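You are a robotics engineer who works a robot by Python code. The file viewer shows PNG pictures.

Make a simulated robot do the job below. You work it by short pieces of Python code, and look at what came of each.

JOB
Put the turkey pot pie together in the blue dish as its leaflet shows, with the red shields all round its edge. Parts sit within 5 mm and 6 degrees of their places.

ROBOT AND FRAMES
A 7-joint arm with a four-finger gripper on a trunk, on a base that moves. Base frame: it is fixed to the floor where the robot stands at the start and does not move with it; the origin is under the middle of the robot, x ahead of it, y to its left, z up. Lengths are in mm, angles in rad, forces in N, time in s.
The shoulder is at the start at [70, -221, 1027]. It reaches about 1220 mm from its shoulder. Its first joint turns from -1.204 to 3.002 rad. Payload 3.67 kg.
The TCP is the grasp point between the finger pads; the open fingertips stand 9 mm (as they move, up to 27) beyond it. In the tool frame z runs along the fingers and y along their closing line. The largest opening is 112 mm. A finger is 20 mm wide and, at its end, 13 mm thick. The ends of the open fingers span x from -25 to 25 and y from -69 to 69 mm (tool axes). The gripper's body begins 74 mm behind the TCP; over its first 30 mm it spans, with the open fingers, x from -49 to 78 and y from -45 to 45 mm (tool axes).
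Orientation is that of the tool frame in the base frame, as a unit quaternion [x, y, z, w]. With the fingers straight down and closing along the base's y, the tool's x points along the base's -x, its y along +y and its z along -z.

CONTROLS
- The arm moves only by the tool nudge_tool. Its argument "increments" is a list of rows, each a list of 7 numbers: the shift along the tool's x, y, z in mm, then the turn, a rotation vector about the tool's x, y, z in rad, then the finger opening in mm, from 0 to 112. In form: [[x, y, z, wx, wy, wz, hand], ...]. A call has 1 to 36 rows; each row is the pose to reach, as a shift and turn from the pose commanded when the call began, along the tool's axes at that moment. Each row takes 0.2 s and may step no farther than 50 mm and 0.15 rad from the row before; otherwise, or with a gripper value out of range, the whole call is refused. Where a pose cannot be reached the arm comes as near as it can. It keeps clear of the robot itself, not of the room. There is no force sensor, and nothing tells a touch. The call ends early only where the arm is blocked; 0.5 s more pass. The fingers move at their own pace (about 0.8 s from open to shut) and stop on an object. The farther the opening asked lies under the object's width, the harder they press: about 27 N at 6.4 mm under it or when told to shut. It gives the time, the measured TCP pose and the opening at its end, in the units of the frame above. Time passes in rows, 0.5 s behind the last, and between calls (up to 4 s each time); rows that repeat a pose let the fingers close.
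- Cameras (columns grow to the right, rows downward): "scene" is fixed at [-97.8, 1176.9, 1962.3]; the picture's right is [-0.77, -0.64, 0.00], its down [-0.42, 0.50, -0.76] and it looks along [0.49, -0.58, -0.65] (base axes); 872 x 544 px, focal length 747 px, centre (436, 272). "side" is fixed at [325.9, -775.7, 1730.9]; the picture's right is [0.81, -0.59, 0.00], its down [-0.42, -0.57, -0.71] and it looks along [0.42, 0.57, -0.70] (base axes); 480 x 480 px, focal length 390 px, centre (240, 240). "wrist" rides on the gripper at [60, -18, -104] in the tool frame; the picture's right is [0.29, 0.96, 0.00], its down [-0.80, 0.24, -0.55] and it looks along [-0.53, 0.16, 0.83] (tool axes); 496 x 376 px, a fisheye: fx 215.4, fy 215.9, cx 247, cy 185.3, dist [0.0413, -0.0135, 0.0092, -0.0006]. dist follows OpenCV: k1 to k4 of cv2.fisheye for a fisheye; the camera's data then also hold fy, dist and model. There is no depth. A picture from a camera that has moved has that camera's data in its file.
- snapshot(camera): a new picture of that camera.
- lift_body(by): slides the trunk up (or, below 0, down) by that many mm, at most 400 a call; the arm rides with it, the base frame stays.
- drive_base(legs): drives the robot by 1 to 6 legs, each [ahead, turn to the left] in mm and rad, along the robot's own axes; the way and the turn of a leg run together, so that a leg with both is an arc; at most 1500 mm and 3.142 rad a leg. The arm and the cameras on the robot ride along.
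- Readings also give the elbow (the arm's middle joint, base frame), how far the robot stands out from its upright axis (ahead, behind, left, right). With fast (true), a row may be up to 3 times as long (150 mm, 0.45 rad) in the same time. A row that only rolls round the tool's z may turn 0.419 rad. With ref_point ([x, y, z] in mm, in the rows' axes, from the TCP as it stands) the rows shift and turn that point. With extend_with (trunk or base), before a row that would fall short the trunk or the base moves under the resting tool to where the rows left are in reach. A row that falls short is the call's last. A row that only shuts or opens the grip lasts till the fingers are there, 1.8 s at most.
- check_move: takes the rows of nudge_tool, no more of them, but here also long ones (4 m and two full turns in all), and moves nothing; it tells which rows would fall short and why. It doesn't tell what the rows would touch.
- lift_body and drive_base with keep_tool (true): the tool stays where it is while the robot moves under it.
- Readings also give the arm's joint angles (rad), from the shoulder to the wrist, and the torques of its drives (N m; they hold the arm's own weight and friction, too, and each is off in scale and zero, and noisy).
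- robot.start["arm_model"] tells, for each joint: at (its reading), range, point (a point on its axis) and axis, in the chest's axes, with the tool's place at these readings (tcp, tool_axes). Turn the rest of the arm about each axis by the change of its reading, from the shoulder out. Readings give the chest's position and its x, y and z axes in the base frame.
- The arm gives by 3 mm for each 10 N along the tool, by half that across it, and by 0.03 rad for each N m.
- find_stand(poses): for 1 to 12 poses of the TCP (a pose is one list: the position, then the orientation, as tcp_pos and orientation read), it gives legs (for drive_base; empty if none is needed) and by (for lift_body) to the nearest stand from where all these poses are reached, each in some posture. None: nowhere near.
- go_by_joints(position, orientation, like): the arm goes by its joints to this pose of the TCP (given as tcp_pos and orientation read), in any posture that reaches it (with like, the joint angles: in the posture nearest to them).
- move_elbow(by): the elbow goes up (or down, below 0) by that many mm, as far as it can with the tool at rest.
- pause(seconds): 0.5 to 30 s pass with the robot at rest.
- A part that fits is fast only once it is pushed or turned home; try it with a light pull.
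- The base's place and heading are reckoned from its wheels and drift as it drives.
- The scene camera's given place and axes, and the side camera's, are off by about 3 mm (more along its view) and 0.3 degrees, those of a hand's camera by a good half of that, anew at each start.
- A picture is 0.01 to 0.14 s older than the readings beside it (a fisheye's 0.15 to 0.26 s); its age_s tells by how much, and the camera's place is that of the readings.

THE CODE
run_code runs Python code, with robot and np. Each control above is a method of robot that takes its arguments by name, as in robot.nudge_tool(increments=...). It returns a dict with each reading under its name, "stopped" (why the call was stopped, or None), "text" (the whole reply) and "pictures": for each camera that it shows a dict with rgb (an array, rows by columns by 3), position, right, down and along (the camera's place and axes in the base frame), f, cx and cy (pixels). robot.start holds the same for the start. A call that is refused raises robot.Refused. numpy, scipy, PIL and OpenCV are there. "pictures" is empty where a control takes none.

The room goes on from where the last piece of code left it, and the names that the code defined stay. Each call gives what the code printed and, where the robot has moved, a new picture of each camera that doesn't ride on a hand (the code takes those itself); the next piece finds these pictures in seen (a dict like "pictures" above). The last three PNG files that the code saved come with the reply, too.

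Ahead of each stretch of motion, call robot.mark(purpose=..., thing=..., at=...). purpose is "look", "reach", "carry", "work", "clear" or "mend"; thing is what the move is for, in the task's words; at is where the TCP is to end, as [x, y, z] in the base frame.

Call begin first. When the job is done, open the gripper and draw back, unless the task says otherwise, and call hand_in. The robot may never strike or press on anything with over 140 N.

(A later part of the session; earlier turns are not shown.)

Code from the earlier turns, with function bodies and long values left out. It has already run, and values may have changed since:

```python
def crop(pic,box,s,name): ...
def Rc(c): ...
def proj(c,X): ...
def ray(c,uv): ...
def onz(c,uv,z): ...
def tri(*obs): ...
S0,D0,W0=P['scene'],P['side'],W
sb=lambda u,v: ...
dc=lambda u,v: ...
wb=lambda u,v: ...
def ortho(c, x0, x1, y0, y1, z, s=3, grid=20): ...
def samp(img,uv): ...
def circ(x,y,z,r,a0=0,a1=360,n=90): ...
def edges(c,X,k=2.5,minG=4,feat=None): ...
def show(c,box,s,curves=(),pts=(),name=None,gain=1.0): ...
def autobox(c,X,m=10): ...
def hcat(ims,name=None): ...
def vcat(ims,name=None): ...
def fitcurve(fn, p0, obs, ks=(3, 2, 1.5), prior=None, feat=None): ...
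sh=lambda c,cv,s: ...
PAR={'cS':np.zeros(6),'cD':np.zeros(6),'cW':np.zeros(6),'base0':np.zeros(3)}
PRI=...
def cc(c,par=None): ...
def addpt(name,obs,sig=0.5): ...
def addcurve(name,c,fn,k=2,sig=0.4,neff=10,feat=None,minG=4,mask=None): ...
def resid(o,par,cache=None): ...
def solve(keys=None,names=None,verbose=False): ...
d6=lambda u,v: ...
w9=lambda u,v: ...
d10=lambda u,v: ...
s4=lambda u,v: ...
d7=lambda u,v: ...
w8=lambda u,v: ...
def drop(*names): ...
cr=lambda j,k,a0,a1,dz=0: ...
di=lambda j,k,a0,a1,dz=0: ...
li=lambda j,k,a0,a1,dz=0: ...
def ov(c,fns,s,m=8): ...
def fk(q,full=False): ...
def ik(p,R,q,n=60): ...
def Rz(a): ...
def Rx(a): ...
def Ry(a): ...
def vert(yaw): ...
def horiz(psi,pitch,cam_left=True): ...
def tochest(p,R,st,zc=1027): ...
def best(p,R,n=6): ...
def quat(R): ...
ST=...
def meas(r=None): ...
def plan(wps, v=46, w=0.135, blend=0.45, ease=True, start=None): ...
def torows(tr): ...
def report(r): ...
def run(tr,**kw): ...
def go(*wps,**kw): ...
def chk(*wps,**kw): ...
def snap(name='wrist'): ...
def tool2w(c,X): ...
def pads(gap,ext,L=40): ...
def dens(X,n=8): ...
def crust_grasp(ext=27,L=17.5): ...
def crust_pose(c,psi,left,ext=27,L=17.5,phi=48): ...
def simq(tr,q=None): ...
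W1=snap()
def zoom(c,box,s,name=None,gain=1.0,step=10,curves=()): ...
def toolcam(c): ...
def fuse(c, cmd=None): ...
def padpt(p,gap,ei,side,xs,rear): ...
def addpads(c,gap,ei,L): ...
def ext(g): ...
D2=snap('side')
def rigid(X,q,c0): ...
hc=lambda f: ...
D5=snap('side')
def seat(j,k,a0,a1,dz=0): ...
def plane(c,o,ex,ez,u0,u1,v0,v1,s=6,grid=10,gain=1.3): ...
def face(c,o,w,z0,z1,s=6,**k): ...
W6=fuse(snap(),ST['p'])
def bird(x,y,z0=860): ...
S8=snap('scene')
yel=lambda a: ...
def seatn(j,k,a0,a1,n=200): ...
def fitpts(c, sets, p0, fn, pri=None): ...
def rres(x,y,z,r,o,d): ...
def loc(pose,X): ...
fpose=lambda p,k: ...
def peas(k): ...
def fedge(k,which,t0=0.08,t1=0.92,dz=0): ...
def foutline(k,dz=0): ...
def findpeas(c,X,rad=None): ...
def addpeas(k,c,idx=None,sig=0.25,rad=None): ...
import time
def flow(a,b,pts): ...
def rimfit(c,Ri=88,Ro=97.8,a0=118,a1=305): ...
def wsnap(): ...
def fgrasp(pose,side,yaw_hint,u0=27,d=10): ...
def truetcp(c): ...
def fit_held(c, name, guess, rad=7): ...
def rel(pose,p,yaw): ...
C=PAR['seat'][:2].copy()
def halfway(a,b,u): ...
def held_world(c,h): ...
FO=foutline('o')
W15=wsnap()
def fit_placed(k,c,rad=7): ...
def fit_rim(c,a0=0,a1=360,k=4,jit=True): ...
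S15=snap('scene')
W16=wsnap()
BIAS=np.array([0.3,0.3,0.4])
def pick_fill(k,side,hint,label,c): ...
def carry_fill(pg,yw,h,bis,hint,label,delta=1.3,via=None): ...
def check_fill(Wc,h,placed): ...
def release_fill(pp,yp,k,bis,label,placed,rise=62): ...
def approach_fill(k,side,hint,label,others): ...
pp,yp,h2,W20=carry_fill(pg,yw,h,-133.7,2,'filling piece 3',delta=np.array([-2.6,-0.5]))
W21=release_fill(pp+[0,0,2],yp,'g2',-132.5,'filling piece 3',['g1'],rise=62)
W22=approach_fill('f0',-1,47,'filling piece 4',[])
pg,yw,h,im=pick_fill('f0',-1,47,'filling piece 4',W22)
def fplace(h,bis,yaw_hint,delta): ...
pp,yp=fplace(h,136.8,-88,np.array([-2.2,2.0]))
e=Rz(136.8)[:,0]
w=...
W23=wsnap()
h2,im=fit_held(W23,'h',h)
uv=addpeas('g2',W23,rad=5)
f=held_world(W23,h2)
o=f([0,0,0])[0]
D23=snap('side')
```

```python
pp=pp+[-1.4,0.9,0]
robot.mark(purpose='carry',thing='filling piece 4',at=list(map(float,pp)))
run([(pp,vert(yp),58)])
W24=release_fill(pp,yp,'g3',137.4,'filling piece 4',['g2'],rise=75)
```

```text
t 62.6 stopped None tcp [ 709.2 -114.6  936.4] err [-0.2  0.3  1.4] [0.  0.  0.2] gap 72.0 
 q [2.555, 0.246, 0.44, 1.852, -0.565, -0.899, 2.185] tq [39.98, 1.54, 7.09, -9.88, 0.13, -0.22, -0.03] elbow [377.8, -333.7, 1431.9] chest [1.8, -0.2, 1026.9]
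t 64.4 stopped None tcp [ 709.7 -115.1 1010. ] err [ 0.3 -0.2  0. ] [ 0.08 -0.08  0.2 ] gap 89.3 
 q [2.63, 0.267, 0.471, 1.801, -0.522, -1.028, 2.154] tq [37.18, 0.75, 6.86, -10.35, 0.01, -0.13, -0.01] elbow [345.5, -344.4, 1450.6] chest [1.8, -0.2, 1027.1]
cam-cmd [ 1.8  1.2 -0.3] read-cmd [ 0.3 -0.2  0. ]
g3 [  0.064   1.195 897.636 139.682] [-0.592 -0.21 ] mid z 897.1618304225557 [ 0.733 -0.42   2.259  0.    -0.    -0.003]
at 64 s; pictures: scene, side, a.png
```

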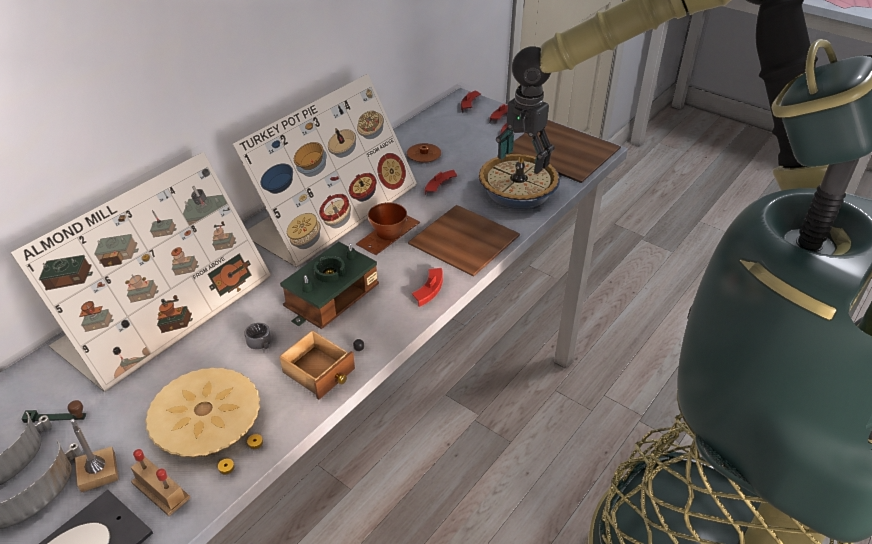

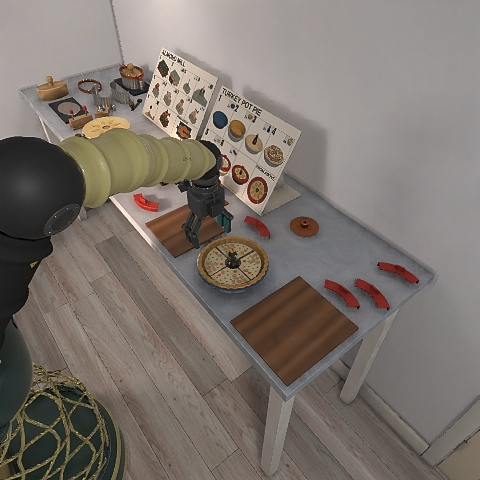

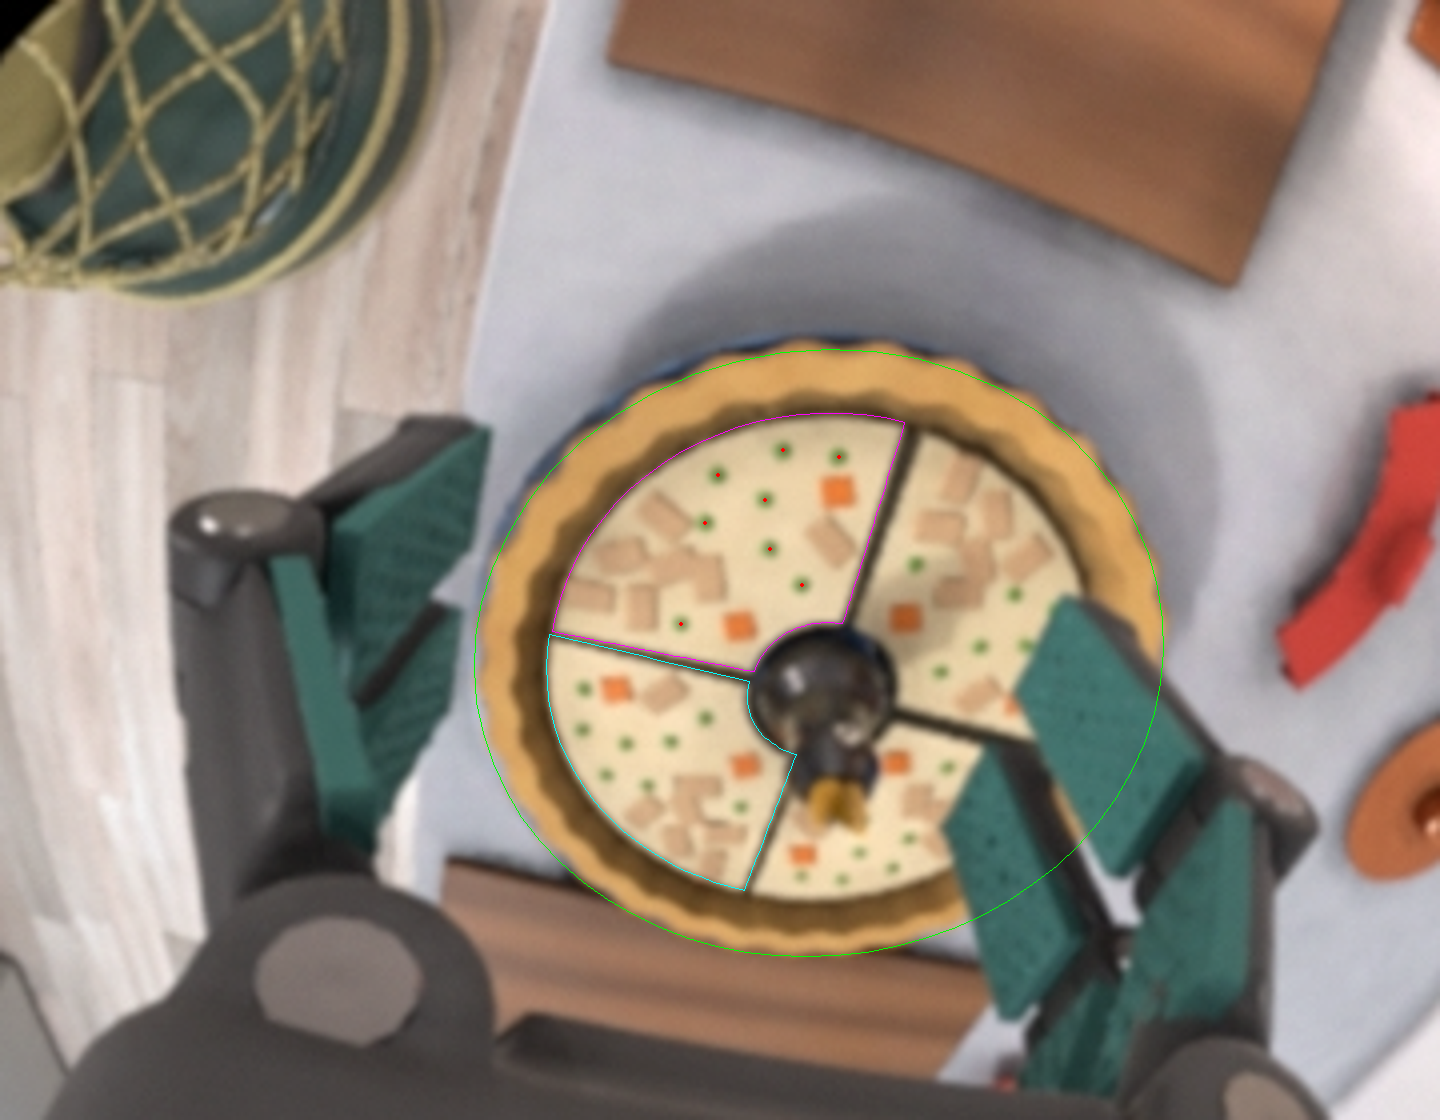

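```python
D24=snap('side'); S24=snap('scene')
PAR['gz']=np.array([900.])
for k in ('g0','g1','g2','g3'): PAR[k]=PAR[k][[0,1,3]]; PRI.pop(k,None)
def fpose(p,k):
    if len(p[k])==3: return np.array([p[k][0],p[k][1],p['gz' if k[0]=='g' else 'fz'][0],p[k][2]])
    return p[k]
for k in ('g0','g1','g2','g3'): addpeas(k,D24,sig=.35)
addpeas('g0',W24,[0,1,3,4]); addpeas('g1',W24,[0,1,2,3,5,6,7]); addpeas('g0',W21,[0,5,6,7])
addpt('cb1',[(W24,(60+607/4,62/4))],.7); addpt('cb3',[(W24,(60+1234/4,290/4))],.7); addpt('B',[(W24,(60+446/4,858/4)),(W21,(60+453/4,181/4)),(W20,(60+363/4,176/4))],.7)
addpt('cb1',[(W21,(60+1344/4,508/4))],.7); addpt('A',[(W22,(60+483/3,651/3))],.7); addpt('Dc',[(W22,(60+101/3,123/3)),(W16,(848/3,776/3))],.7); addpt('C',[(W16,(481/3,251/3))],.7)
t=time.time(); sd=solve(); print(time.time()-t)
for k in PAR:
    if k not in('peas',): print(k,PAR[k],sd[k][:3])
```

```text
149.46543526649475
cS [-0.65   2.941 -4.398  0.004 -0.001 -0.002] [2.352 2.383 3.324]
cD [ 0.341  2.297  7.662  0.002 -0.002  0.003] [1.87  1.972 1.641]
cW [ 0.883 -0.986  0.105  0.004  0.001 -0.001] [0.168 0.374 0.666]
A [ 892.191 -295.186  864.234] [0.593 0.563 0.999]
B [ 644.382 -301.882  865.047] [0.545 0.838 1.612]
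C [ 650.694 -520.133  865.482] [0.704 0.908 1.752]
birdtip [1015.515 -336.79   950.202] [2.146 1.878 1.577]
cb1 [641.81  -20.917 863.631] [0.546 0.597 0.985]
cb2 [635.819 167.464 864.517] [0.849 0.717 1.505]
cb3 [830.716 -15.179 863.288] [0.955 0.818 1.447]
knob [1049.756 -150.04   881.372] [1.015 0.807 1.085]
leafTR [1118.457  -19.771 1123.944] [2.452 2.27  2.334]
dknob [634.451 579.538 882.227] [1.581 1.763 1.91 ]
nut1 [659.208 771.737 866.708] [1.991 2.006 2.383]
nut2 [658.04  836.925 866.014] [2.528 2.164 3.184]
ball [682.281 484.915 866.331] [1.581 1.654 1.903]
pin1 [739.886 935.347 932.678] [2.371 2.01  2.608]
pin2 [679.561 933.235 931.766] [2.256 1.993 2.602]
lidc [769.16  794.455 892.128] [2.419 2.031 2.725]
crust [733.325  75.666 910.438  98.376  88.605 870.906  69.16  867.06   72.917] [0.534 0.528 0.809]
dish [ 750.067 -168.56   903.923  100.802   91.662  864.      73.   ] [0.509 0.457 0.819]
lid [770.723 793.48  889.832  98.335  16.318] [1.761 1.603 1.829]
j0 [ 0.943  0.163 -0.208  0.001 -0.001 -0.001] [0.574 0.558 0.63 ]
j1 [ 1.897 -0.884  0.621 -0.    -0.002  0.   ] [0.755 0.861 0.93 ]
pad [24.568  5.749  1.282 45.133  8.446 26.083  1.858 15.873] [0.175 0.167 0.46 ]
j2 [-0.016 -0.273  0.008 -0.     0.     0.   ] [0.684 0.658 0.779]
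j3 [ 0.371 -0.398  0.754 -0.001 -0.001 -0.001] [0.873 0.976 1.119]
hc [-0.337  0.173 68.93   0.045  0.058 -0.   ] [0.552 0.734 0.786]
j4 [-0.08   0.123 -0.039  0.     0.     0.   ] [0.777 0.778 0.794]
j5 [ 2.493  0.364 -0.003  0.     0.001 -0.001] [0.747 1.003 0.951]
seat [ 751.188 -167.26   908.892   -0.002   -0.003] [0.318 0.26  0.721]
j6 [ 0.173 -0.42   0.162 -0.002  0.003 -0.   ] [0.644 0.785 0.646]
j7 [ 0. -0.  0.  0.  0. -0.] [0.8 0.8 0.8]
j8 [-0.577  1.875 -3.356 -0.001 -0.001 -0.   ] [0.55  0.556 0.308]
j9 [-0.768 -1.267  0.012 -0.001  0.    -0.   ] [0.359 0.357 0.299]
j10 [ 1.108  0.768 -0.585  0.     0.    -0.   ] [0.406 0.402 0.31 ]
fs [20.686 78.197  0.563] [0.402 0.414 0.304]
fz [897.887   0.873] [0.747 0.091]
f0 [ 830.736 -306.393  -88.306] [0.377 0.53  0.116]
f1 [ 708.845 -309.627  -88.242] [0.377 0.535 0.145]
f2 [ 711.852 -414.705  -88.377] [0.392 0.548 0.132]
f3 [ 793.262 -461.785    8.144] [0.587 0.407 0.138]
j11 [ 0.513 -0.786  0.123  0.002  0.003  0.003] [0.42  0.394 0.358]
Dc [ 898.828 -512.702  865.325] [1.302 0.907 1.932]
j12 [ 0. -0. -0. -0. -0. -0.] [0.8 0.8 0.8]
j13 [-0.  0.  0.  0.  0. -0.] [0.8 0.8 0.8]
j14 [-0. -0.  0.  0.  0.  0.] [0.8 0.8 0.8]
j15 [-0.018  0.119 -1.773  0.    -0.001  0.   ] [0.381 0.363 0.343]
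g0 [ 750.99  -165.92    47.797] [0.442 0.426 0.158]
j16 [-0.256  0.231  0.68   0.001 -0.001 -0.001] [0.431 0.392 0.361]
j17 [ 0.  0.  0. -0. -0. -0.] [0.8 0.8 0.8]
j18 [0.403 0.356 0.347 0.    0.001 0.   ] [0.345 0.343 0.332]
j19 [ 0.14  -0.303 -0.238 -0.001 -0.    -0.   ] [0.369 0.361 0.328]
g1 [ 752.17  -169.471  -43.752] [0.465 0.416 0.181]
j20 [-0.452 -0.709  0.673 -0.001  0.    -0.   ] [0.394 0.398 0.383]
j21 [ 0. -0.  0. -0. -0. -0.] [0.8 0.8 0.8]
j22 [-0.363  0.806 -1.133  0.     0.     0.   ] [0.403 0.368 0.435]
j23 [-0.27   0.422  1.02   0.    -0.001  0.001] [0.38  0.38  0.325]
g2 [ 749.699 -169.173 -132.849] [0.45  0.437 0.189]
j24 [-0.143 -0.195  1.716 -0.001  0.     0.   ] [0.403 0.386 0.37 ]
j25 [ 0.  0.  0. -0.  0.  0.] [0.8 0.8 0.8]
j26 [ 0.172  1.21  -1.386  0.    -0.001 -0.001] [0.423 0.411 0.342]
j27 [-0.115  0.508  0.505 -0.     0.    -0.001] [0.446 0.435 0.364]
g3 [ 749.988 -165.55   139.643] [0.493 0.42  0.234]
gz [900.879] [0.729]
at 64 s; pictures: none, as the robot has not moved
```

```python
for k in (2,1.2):
    addcurve('li_o',D5,li(2,3,-10,170),k,sig=.4); addcurve('li_h',D5,li(2,4,0,360),1.0,sig=.6,neff=4)
    sd=solve(['lid'],['li_o','li_h'])
print(PAR['lid'],sd['lid'])
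cv=[li(2,3,0,360)(PAR),li(2,4,0,360)(PAR),li(2,3,0,360,-5)(PAR)]
show(cc(D5),(65,100,145,175),14,cv,name='a.png',gain=1.2)
show(cc(S0),(135,355,285,485),9,cv,name='b.png',gain=1.2)
ortho(cc(S0),560,900,480,980,860,2.8,20).save('c.png')
```

```text
[771.369 793.153 888.957  98.356  16.32 ] [0.469 0.293 0.552 0.377 0.259]
at 64 s; pictures: a.png, b.png, c.png
```

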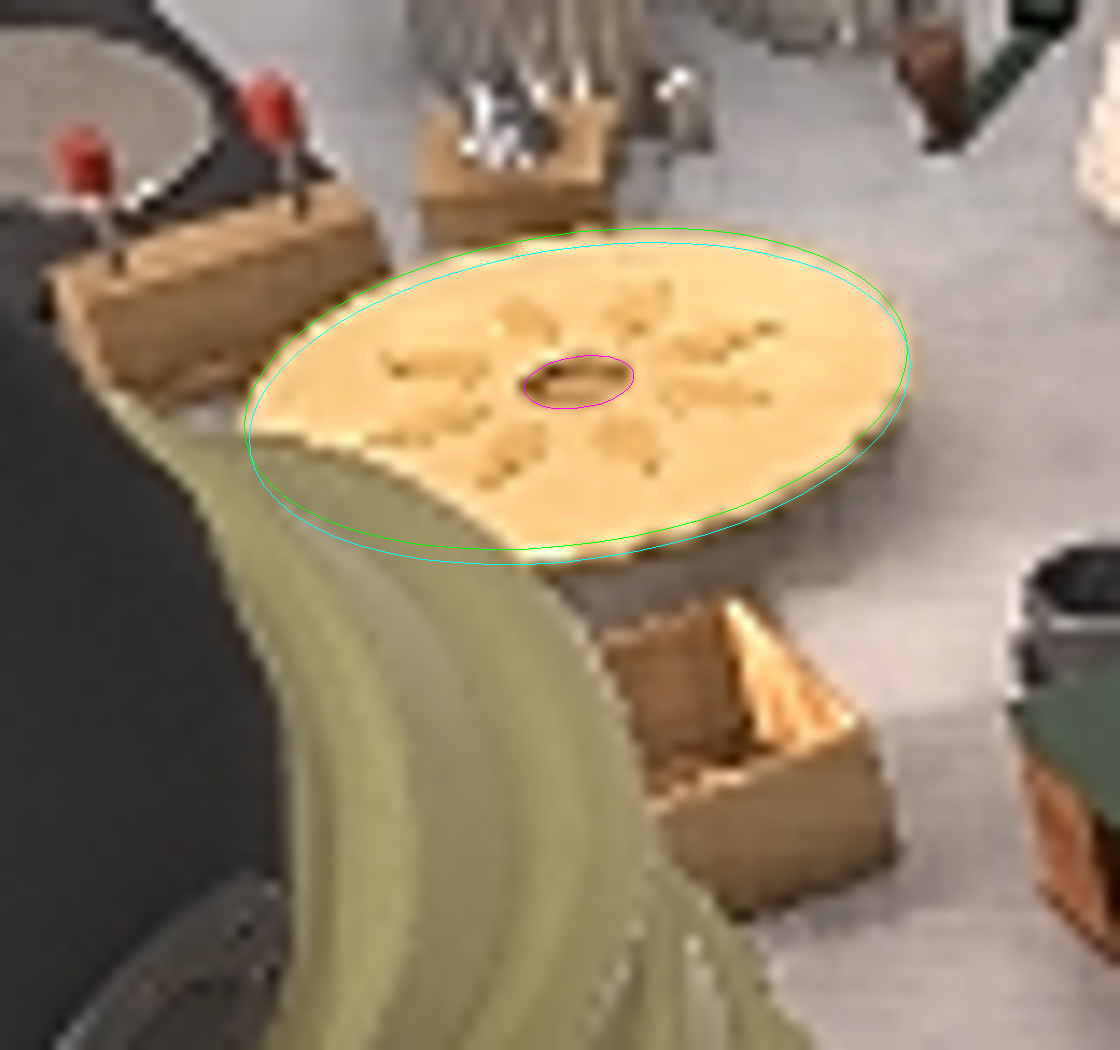

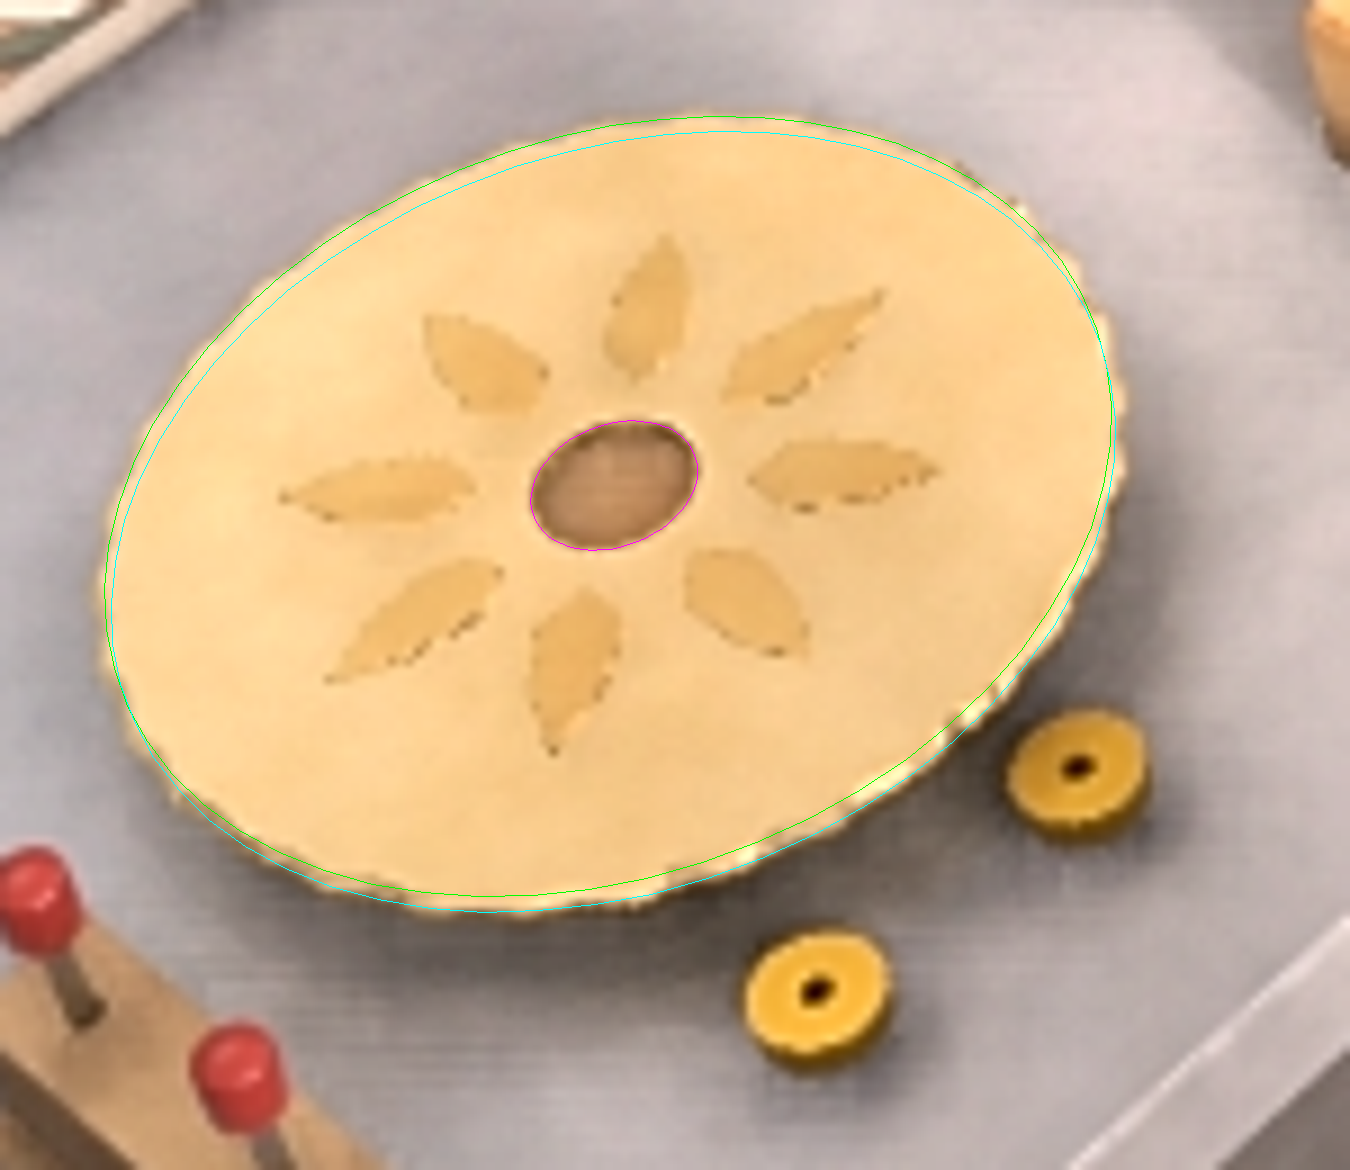

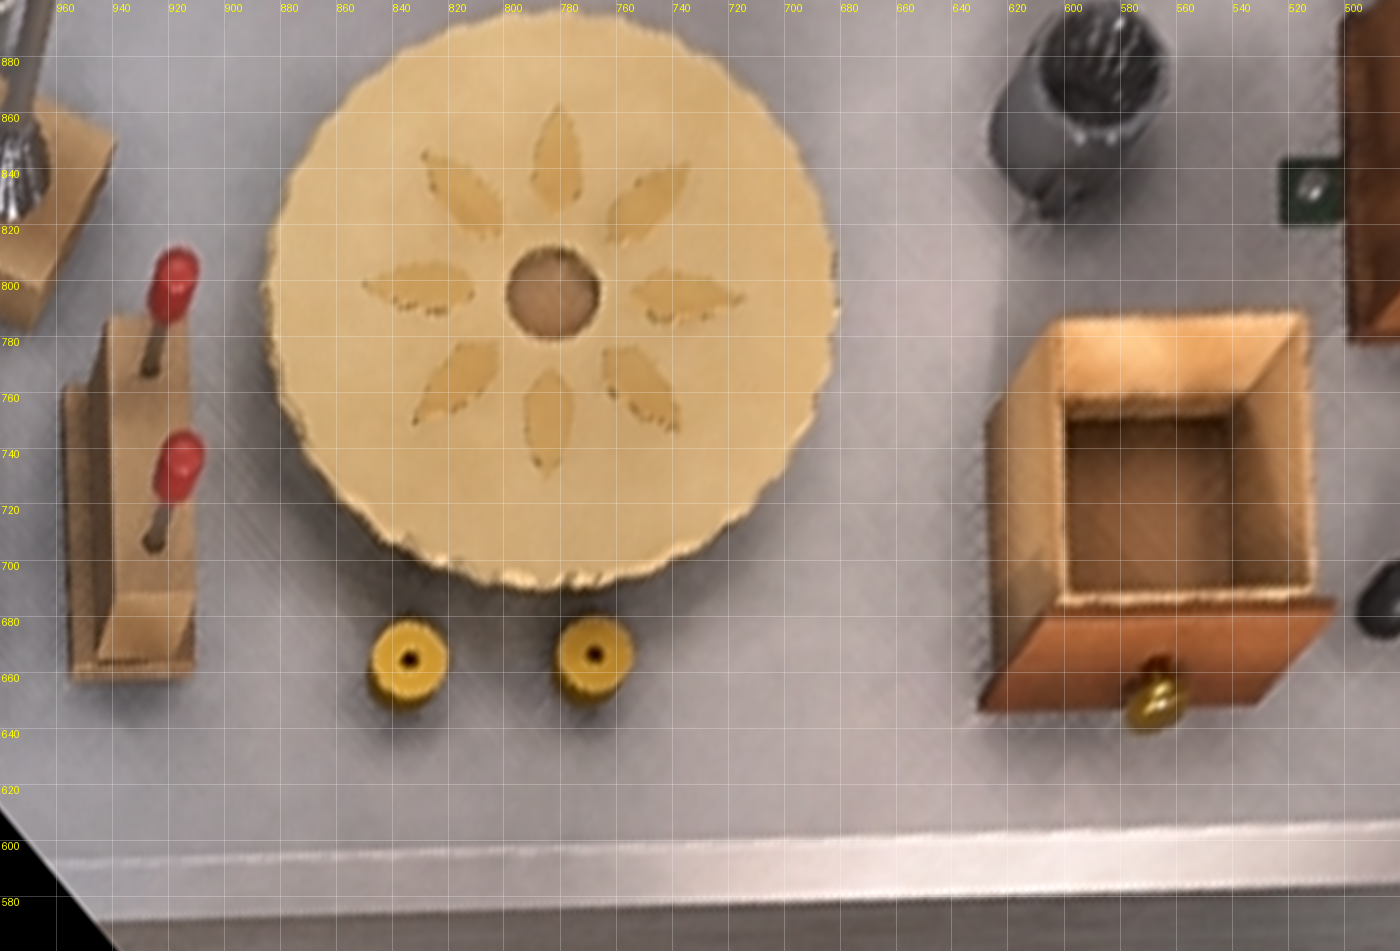

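```python
def box(x0,x1,y0,y1,z0,z1):
    c=lambda i,j,k:[(x0,x1)[i],(y0,y1)[j],(z0,z1)[k]]
    return dens([c(0,0,0),c(1,0,0),c(1,1,0),c(0,1,0),c(0,0,0),c(0,0,1),c(1,0,1),c(1,0,0),c(1,0,1),c(1,1,1),c(1,1,0),c(1,1,1),c(0,1,1),c(0,1,0),c(0,1,1),c(0,0,1)],3)
def gov(c,gap,s,tcp=None):
    p,R=tcp or c['tcp']; e=ext(gap)
    cv=[box(-49,49,-45,45,-74,-104),box(-25,25,gap/2,gap/2+13,e-45,e),box(-25,25,-gap/2,-gap/2-13,e-45,e),circ(0,0,-166,45),circ(0,0,-221.5,45)]
    cv=[X@R.T+p for X in cv]; k=cc(c); return show(k,autobox(k,np.vstack(cv),12),s,cv,gain=1.7)
hcat([gov(D5,36,8),gov(D2,12.6,8)],'a.png')
hcat([gov(S8,36.5,7),gov(S24,89,7),gov(S15,89,7),gov(S0,112,7,W0['tcp'])],'b.png')
t=cc(toolcam(W1))
def onx(t,uv,x): d=ray(t,uv); return t['position']+d*((x-t['position'][0])/d[:,0])[:,None]
for x in (26,29): print(x,onx(t,[(190,137),(171.5,138),(208,140),(144,245),(124,243),(164,247),(377,277),(329,176),(341.5,182)],x))
```

```text
26 [[ 26.    -30.646 -24.742]
 [ 26.    -36.801 -29.639]
 [ 26.    -23.479 -23.329]
 [ 26.    -27.801 -78.385]
 [ 26.    -31.714 -79.271]
 [ 26.    -23.912 -77.592]
 [ 26.     28.99  -77.091]
 [ 26.     30.621 -25.268]
 [ 26.     36.606 -27.446]]
29 [[ 29.    -29.508 -31.485]
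 [ 29.    -35.135 -35.962]
 [ 29.    -22.955 -30.193]
 [ 29.    -26.907 -80.527]
 [ 29.    -30.484 -81.337]
 [ 29.    -23.351 -79.802]
 [ 29.     25.014 -79.344]
 [ 29.     26.505 -31.965]
 [ 29.     31.977 -33.956]]
at 64 s; pictures: a.png
```

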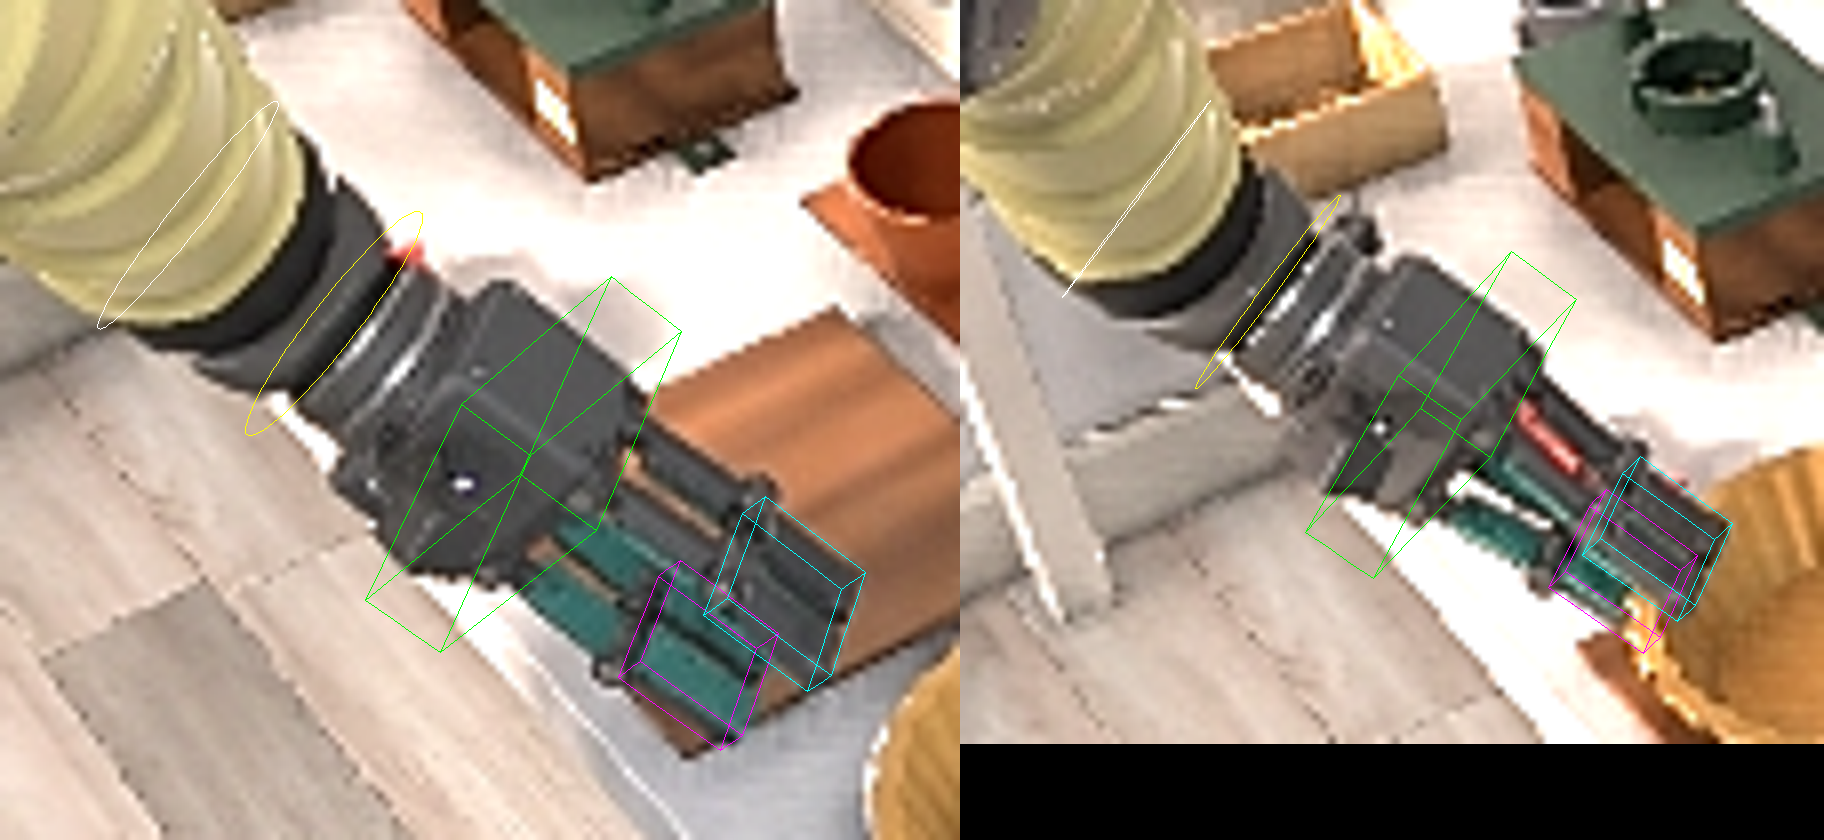

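View /workdir/runs/start0/b.png

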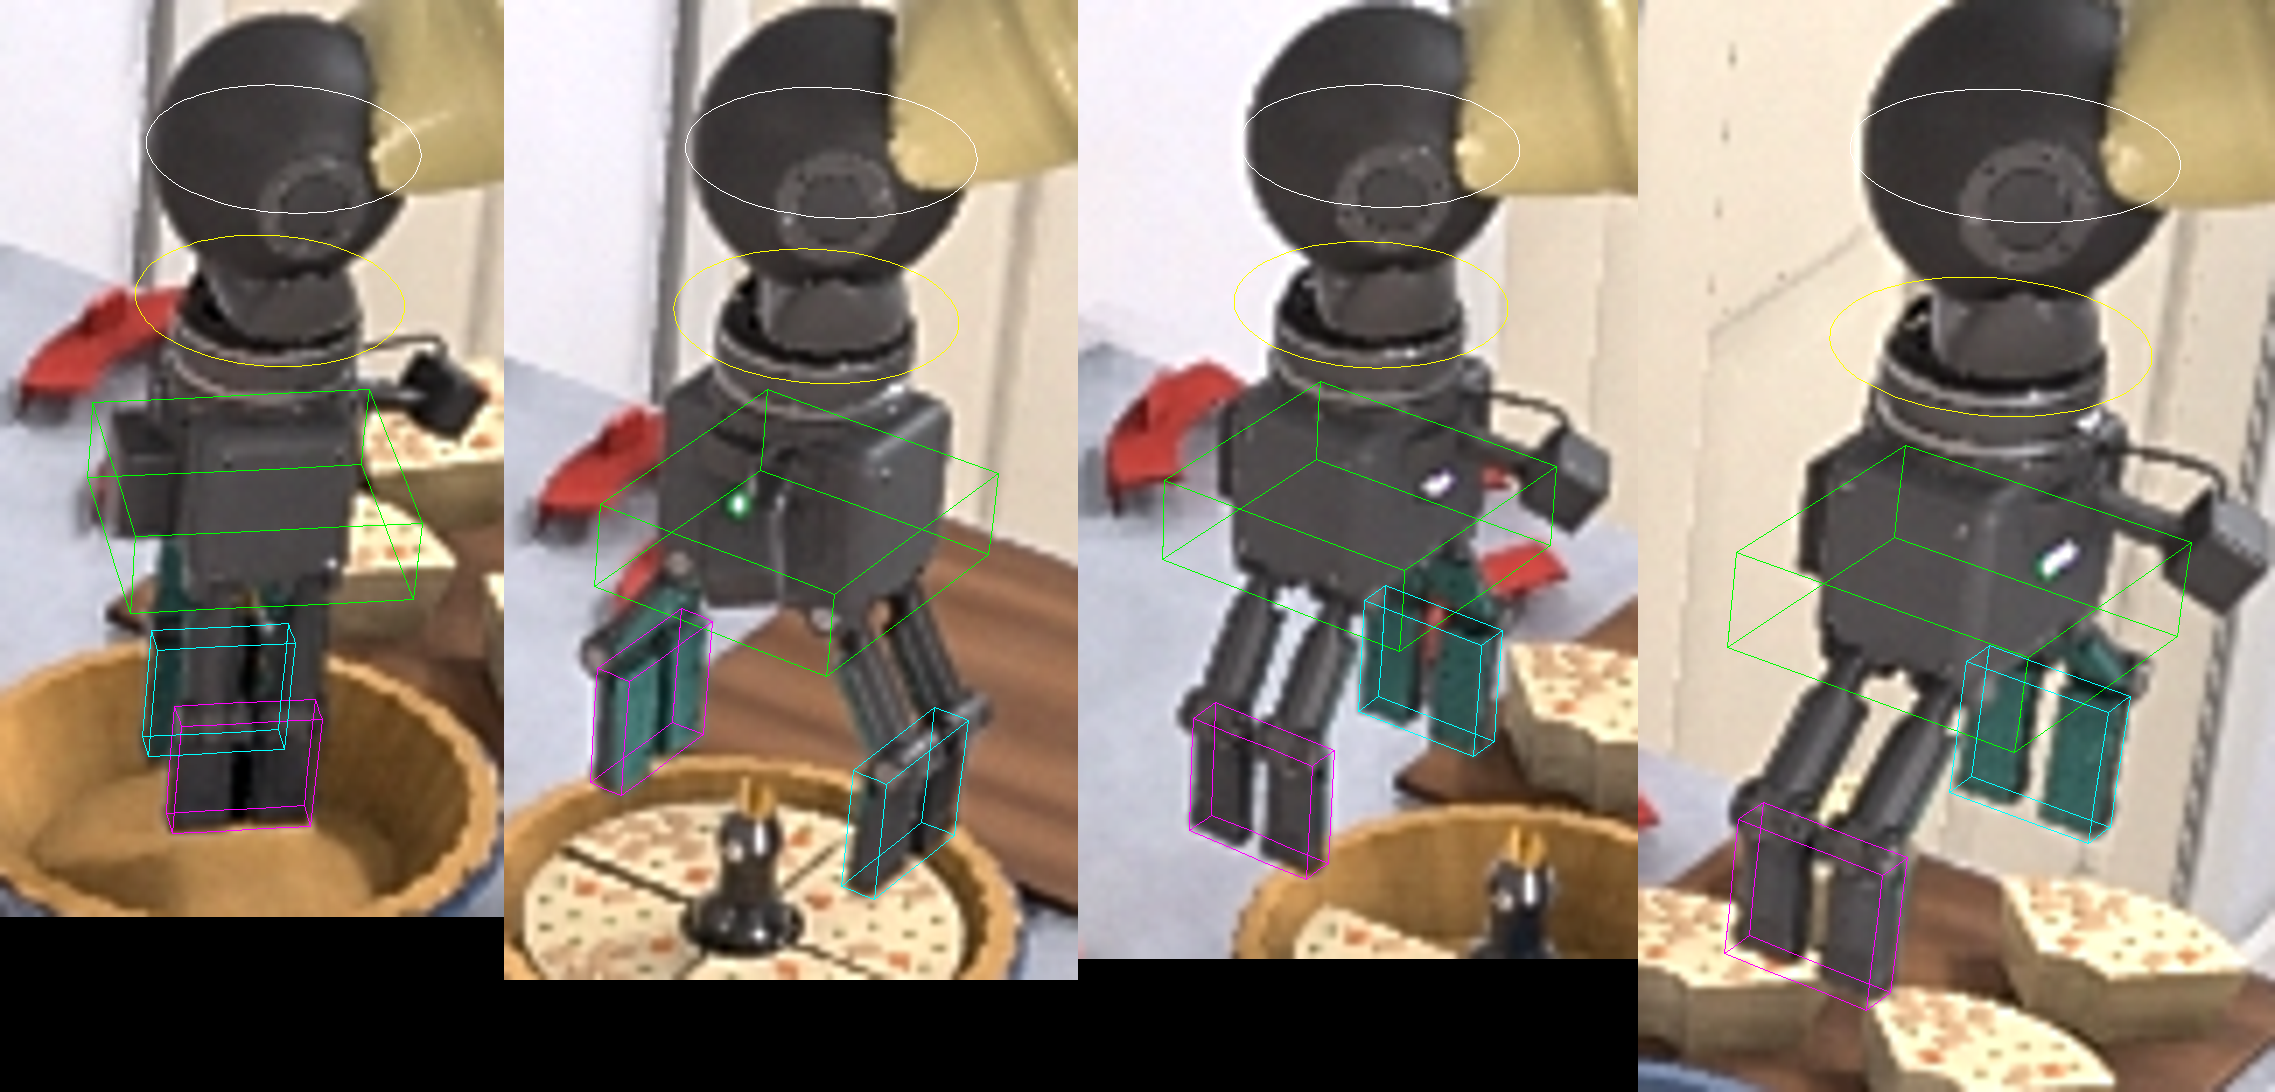

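```python
def inframe(p,R,st):
    # pose as it would be seen from the present stand if the base stood at st=(x,y,heading,dz)
    Z=Rz(-np.degrees(st[2])); return Z@(np.array(p,float)-[st[0],st[1],st[3]]),Z@R
def lidseq(left,psq,psp=28):
    L=PAR['lid'][:2]; Rp=horiz(psp,10,left); g=np.r_[L,895]-104*Rz(psp)[:,0]-14*Rz(psp)[:,1]
    q=np.r_[C,930]-104*Rz(psq)[:,0]
    return [(g-60*Rp[:,2],Rp),(g,Rp),(g+[0,0,115],horiz(psp,-3,left)),(np.r_[650,330,1015],horiz((psp+psq)/2,-3,left)),(q+[0,0,75],horiz(psq,-3,left)),(q,horiz(psq,2,left)),(q+[0,0,8],horiz(psq,36,left)),(q+[0,0,30]-45*Rz(psq)[:,0],horiz(psq,36,left))]
def rawchk(seq,st,n=34):
    w=[(*inframe(p,R,st),20) for p,R in seq]; tr=plan(w,blend=0,ease=False); k=int(np.ceil(len(tr)/n)); tr2=tr[::-1][::k][::-1]
    return robot.check_move(increments=torows(tr2))['text'].replace('with extend_with the robot looks for a place from which the rows are in reach','')[:260],len(tr2)
for st in [(120,36,0.6,0),(60,20,0.7,0),(60,20,0.7,150),(120,36,0.6,200),(0,0,0.9,0)]:
    for left in (True,False):
        for psq in (-62,-90):
            print(st,left,psq,rawchk(lidseq(left,psq),st))
```

```text
(120, 36, 0.6, 0) True -62 ('would fall short: row 5, 6, 7, 8, 9, 10, 11, 12, 13, 14, 15, 16, 17, 18, 19, 20 (row 5: joint 5, 7 at its end (1 is at the shoulder); short by 25.0 mm and 0.087 rad; the last pose is in reach with the trunk moved by -50.0 mm; )', 20)
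(120, 36, 0.6, 0) True -90 ('would fall short: row 5, 6, 7, 8, 9, 10, 11, 12, 13, 14, 15, 16, 17, 18, 19, 20 (row 5: joint 5, 7 at its end (1 is at the shoulder); short by 25.0 mm and 0.087 rad; another posture of the arm reaches the last pose; )', 20)
(120, 36, 0.6, 0) False -62 ('would fall short: row 22, 23, 24, 25, 26 (row 22: joint 4 at its end (1 is at the shoulder); short by 12.0 mm and 0.017 rad; the last pose is in reach with the trunk moved by -50.0 mm; )', 26)
(120, 36, 0.6, 0) False -90 ('every row is in reach', 26)
(60, 20, 0.7, 0) True -62 ("would fall short: row 3, 4, 5, 6, 7, 8, 9, 10, 11, 12, 13, 14, 15, 16, 17, 18, 19, 20 (row 3: the arm would meet the robot's body; short by 38.0 mm and 0.175 rad; another posture of the arm reaches the last pose; )", 20)
(60, 20, 0.7, 0) True -90 ("would fall short: row 4, 5, 6, 7, 8, 9, 10, 11, 12, 13, 14, 15, 16, 17, 18, 19, 20 (row 4: the arm would meet the robot's body; short by 64.0 mm and 0.279 rad; another posture of the arm reaches the last pose; )", 20)
(60, 20, 0.7, 0) False -62 ('every row is in reach', 26)
(60, 20, 0.7, 0) False -90 ('every row is in reach', 26)
(60, 20, 0.7, 150) True -62 ("would fall short: row 3, 4, 5, 6, 7, 8, 9, 10, 11, 12, 13, 14, 15, 16, 17, 18, 19, 20 (row 3: the arm would meet the robot's body; short by 67.0 mm and 0.244 rad; another posture of the arm reaches the last pose; )", 20)
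(60, 20, 0.7, 150) True -90 ('would fall short: row 5, 6, 7, 8, 9, 10, 11, 12, 13, 14, 15, 16, 17, 18, 19, 20 (row 5: joint 5, 7 at its end (1 is at the shoulder); short by 49.0 mm and 0.192 rad; another posture of the arm reaches the last pose; )', 20)
(60, 20, 0.7, 150) False -62 ('every row is in reach', 26)
(60, 20, 0.7, 150) False -90 ('every row is in reach', 26)
(120, 36, 0.6, 200) True -62 ("would fall short: row 3, 4, 5, 6, 7, 8, 9, 10, 11, 12, 13, 14, 15, 16, 17, 18, 19, 20 (row 3: the arm would meet the robot's body; short by 89.0 mm and 0.244 rad; another posture of the arm reaches the last pose; )", 20)
(120, 36, 0.6, 200) True -90 ("would fall short: row 3, 4, 5, 6, 7, 8, 9, 10, 11, 12, 13, 14, 15, 16, 17, 18, 19, 20 (row 3: the arm would meet the robot's body; short by 89.0 mm and 0.244 rad; another posture of the arm reaches the last pose; )", 20)
(120, 36, 0.6, 200) False -62 ('every row is in reach', 26)
(120, 36, 0.6, 200) False -90 ('every row is in reach', 26)
(0, 0, 0.9, 0) True -62 ('would fall short: row 5, 6, 7, 8, 9, 10, 11, 12, 13, 14, 15, 16, 17, 18, 19, 20 (row 5: joint 5, 7 at its end (1 is at the shoulder); short by 20.0 mm and 0.122 rad; another posture of the arm reaches the last pose; )', 20)
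(0, 0, 0.9, 0) True -90 ('would fall short: row 5, 6, 7, 8, 9, 10, 11, 12, 13, 14, 15, 16, 17, 18, 19, 20 (row 5: joint 5, 7 at its end (1 is at the shoulder); short by 20.0 mm and 0.122 rad; another posture of the arm reaches the last pose; )', 20)
(0, 0, 0.9, 0) False -62 ('every row is in reach', 25)
(0, 0, 0.9, 0) False -90 ('every row is in reach', 25)
at 64 s; pictures: scene, side
```

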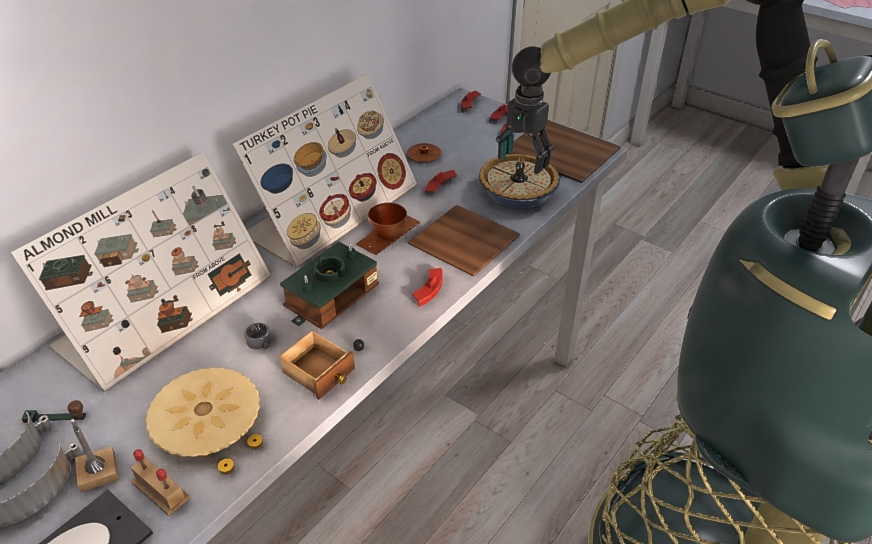

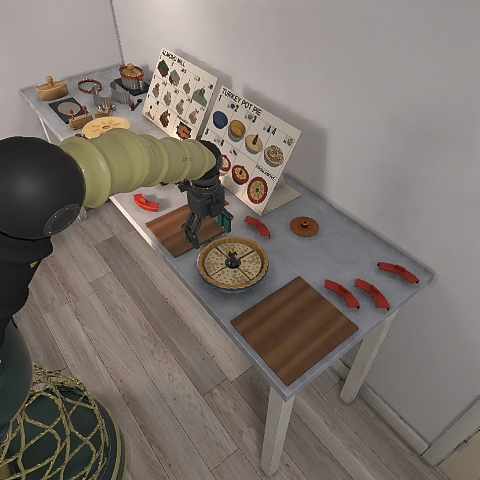

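```python
hcat([ortho(cc(c),890,1190,-540,-320,872,3,20) for c in (D0,W6)],'a.png')
hcat([show(cc(W6),(45,40,150,135),8,gain=1.4),show(cc(W6),(235,0,340,95),8,gain=1.4)],'b.png')
hcat([show(cc(S0),(405,260,452,312),14,gain=1.2),show(cc(W15),(215,185,305,235),10,gain=1.5)],'c.png')
```

```text
at 64 s; pictures: a.png, b.png, c.png
```

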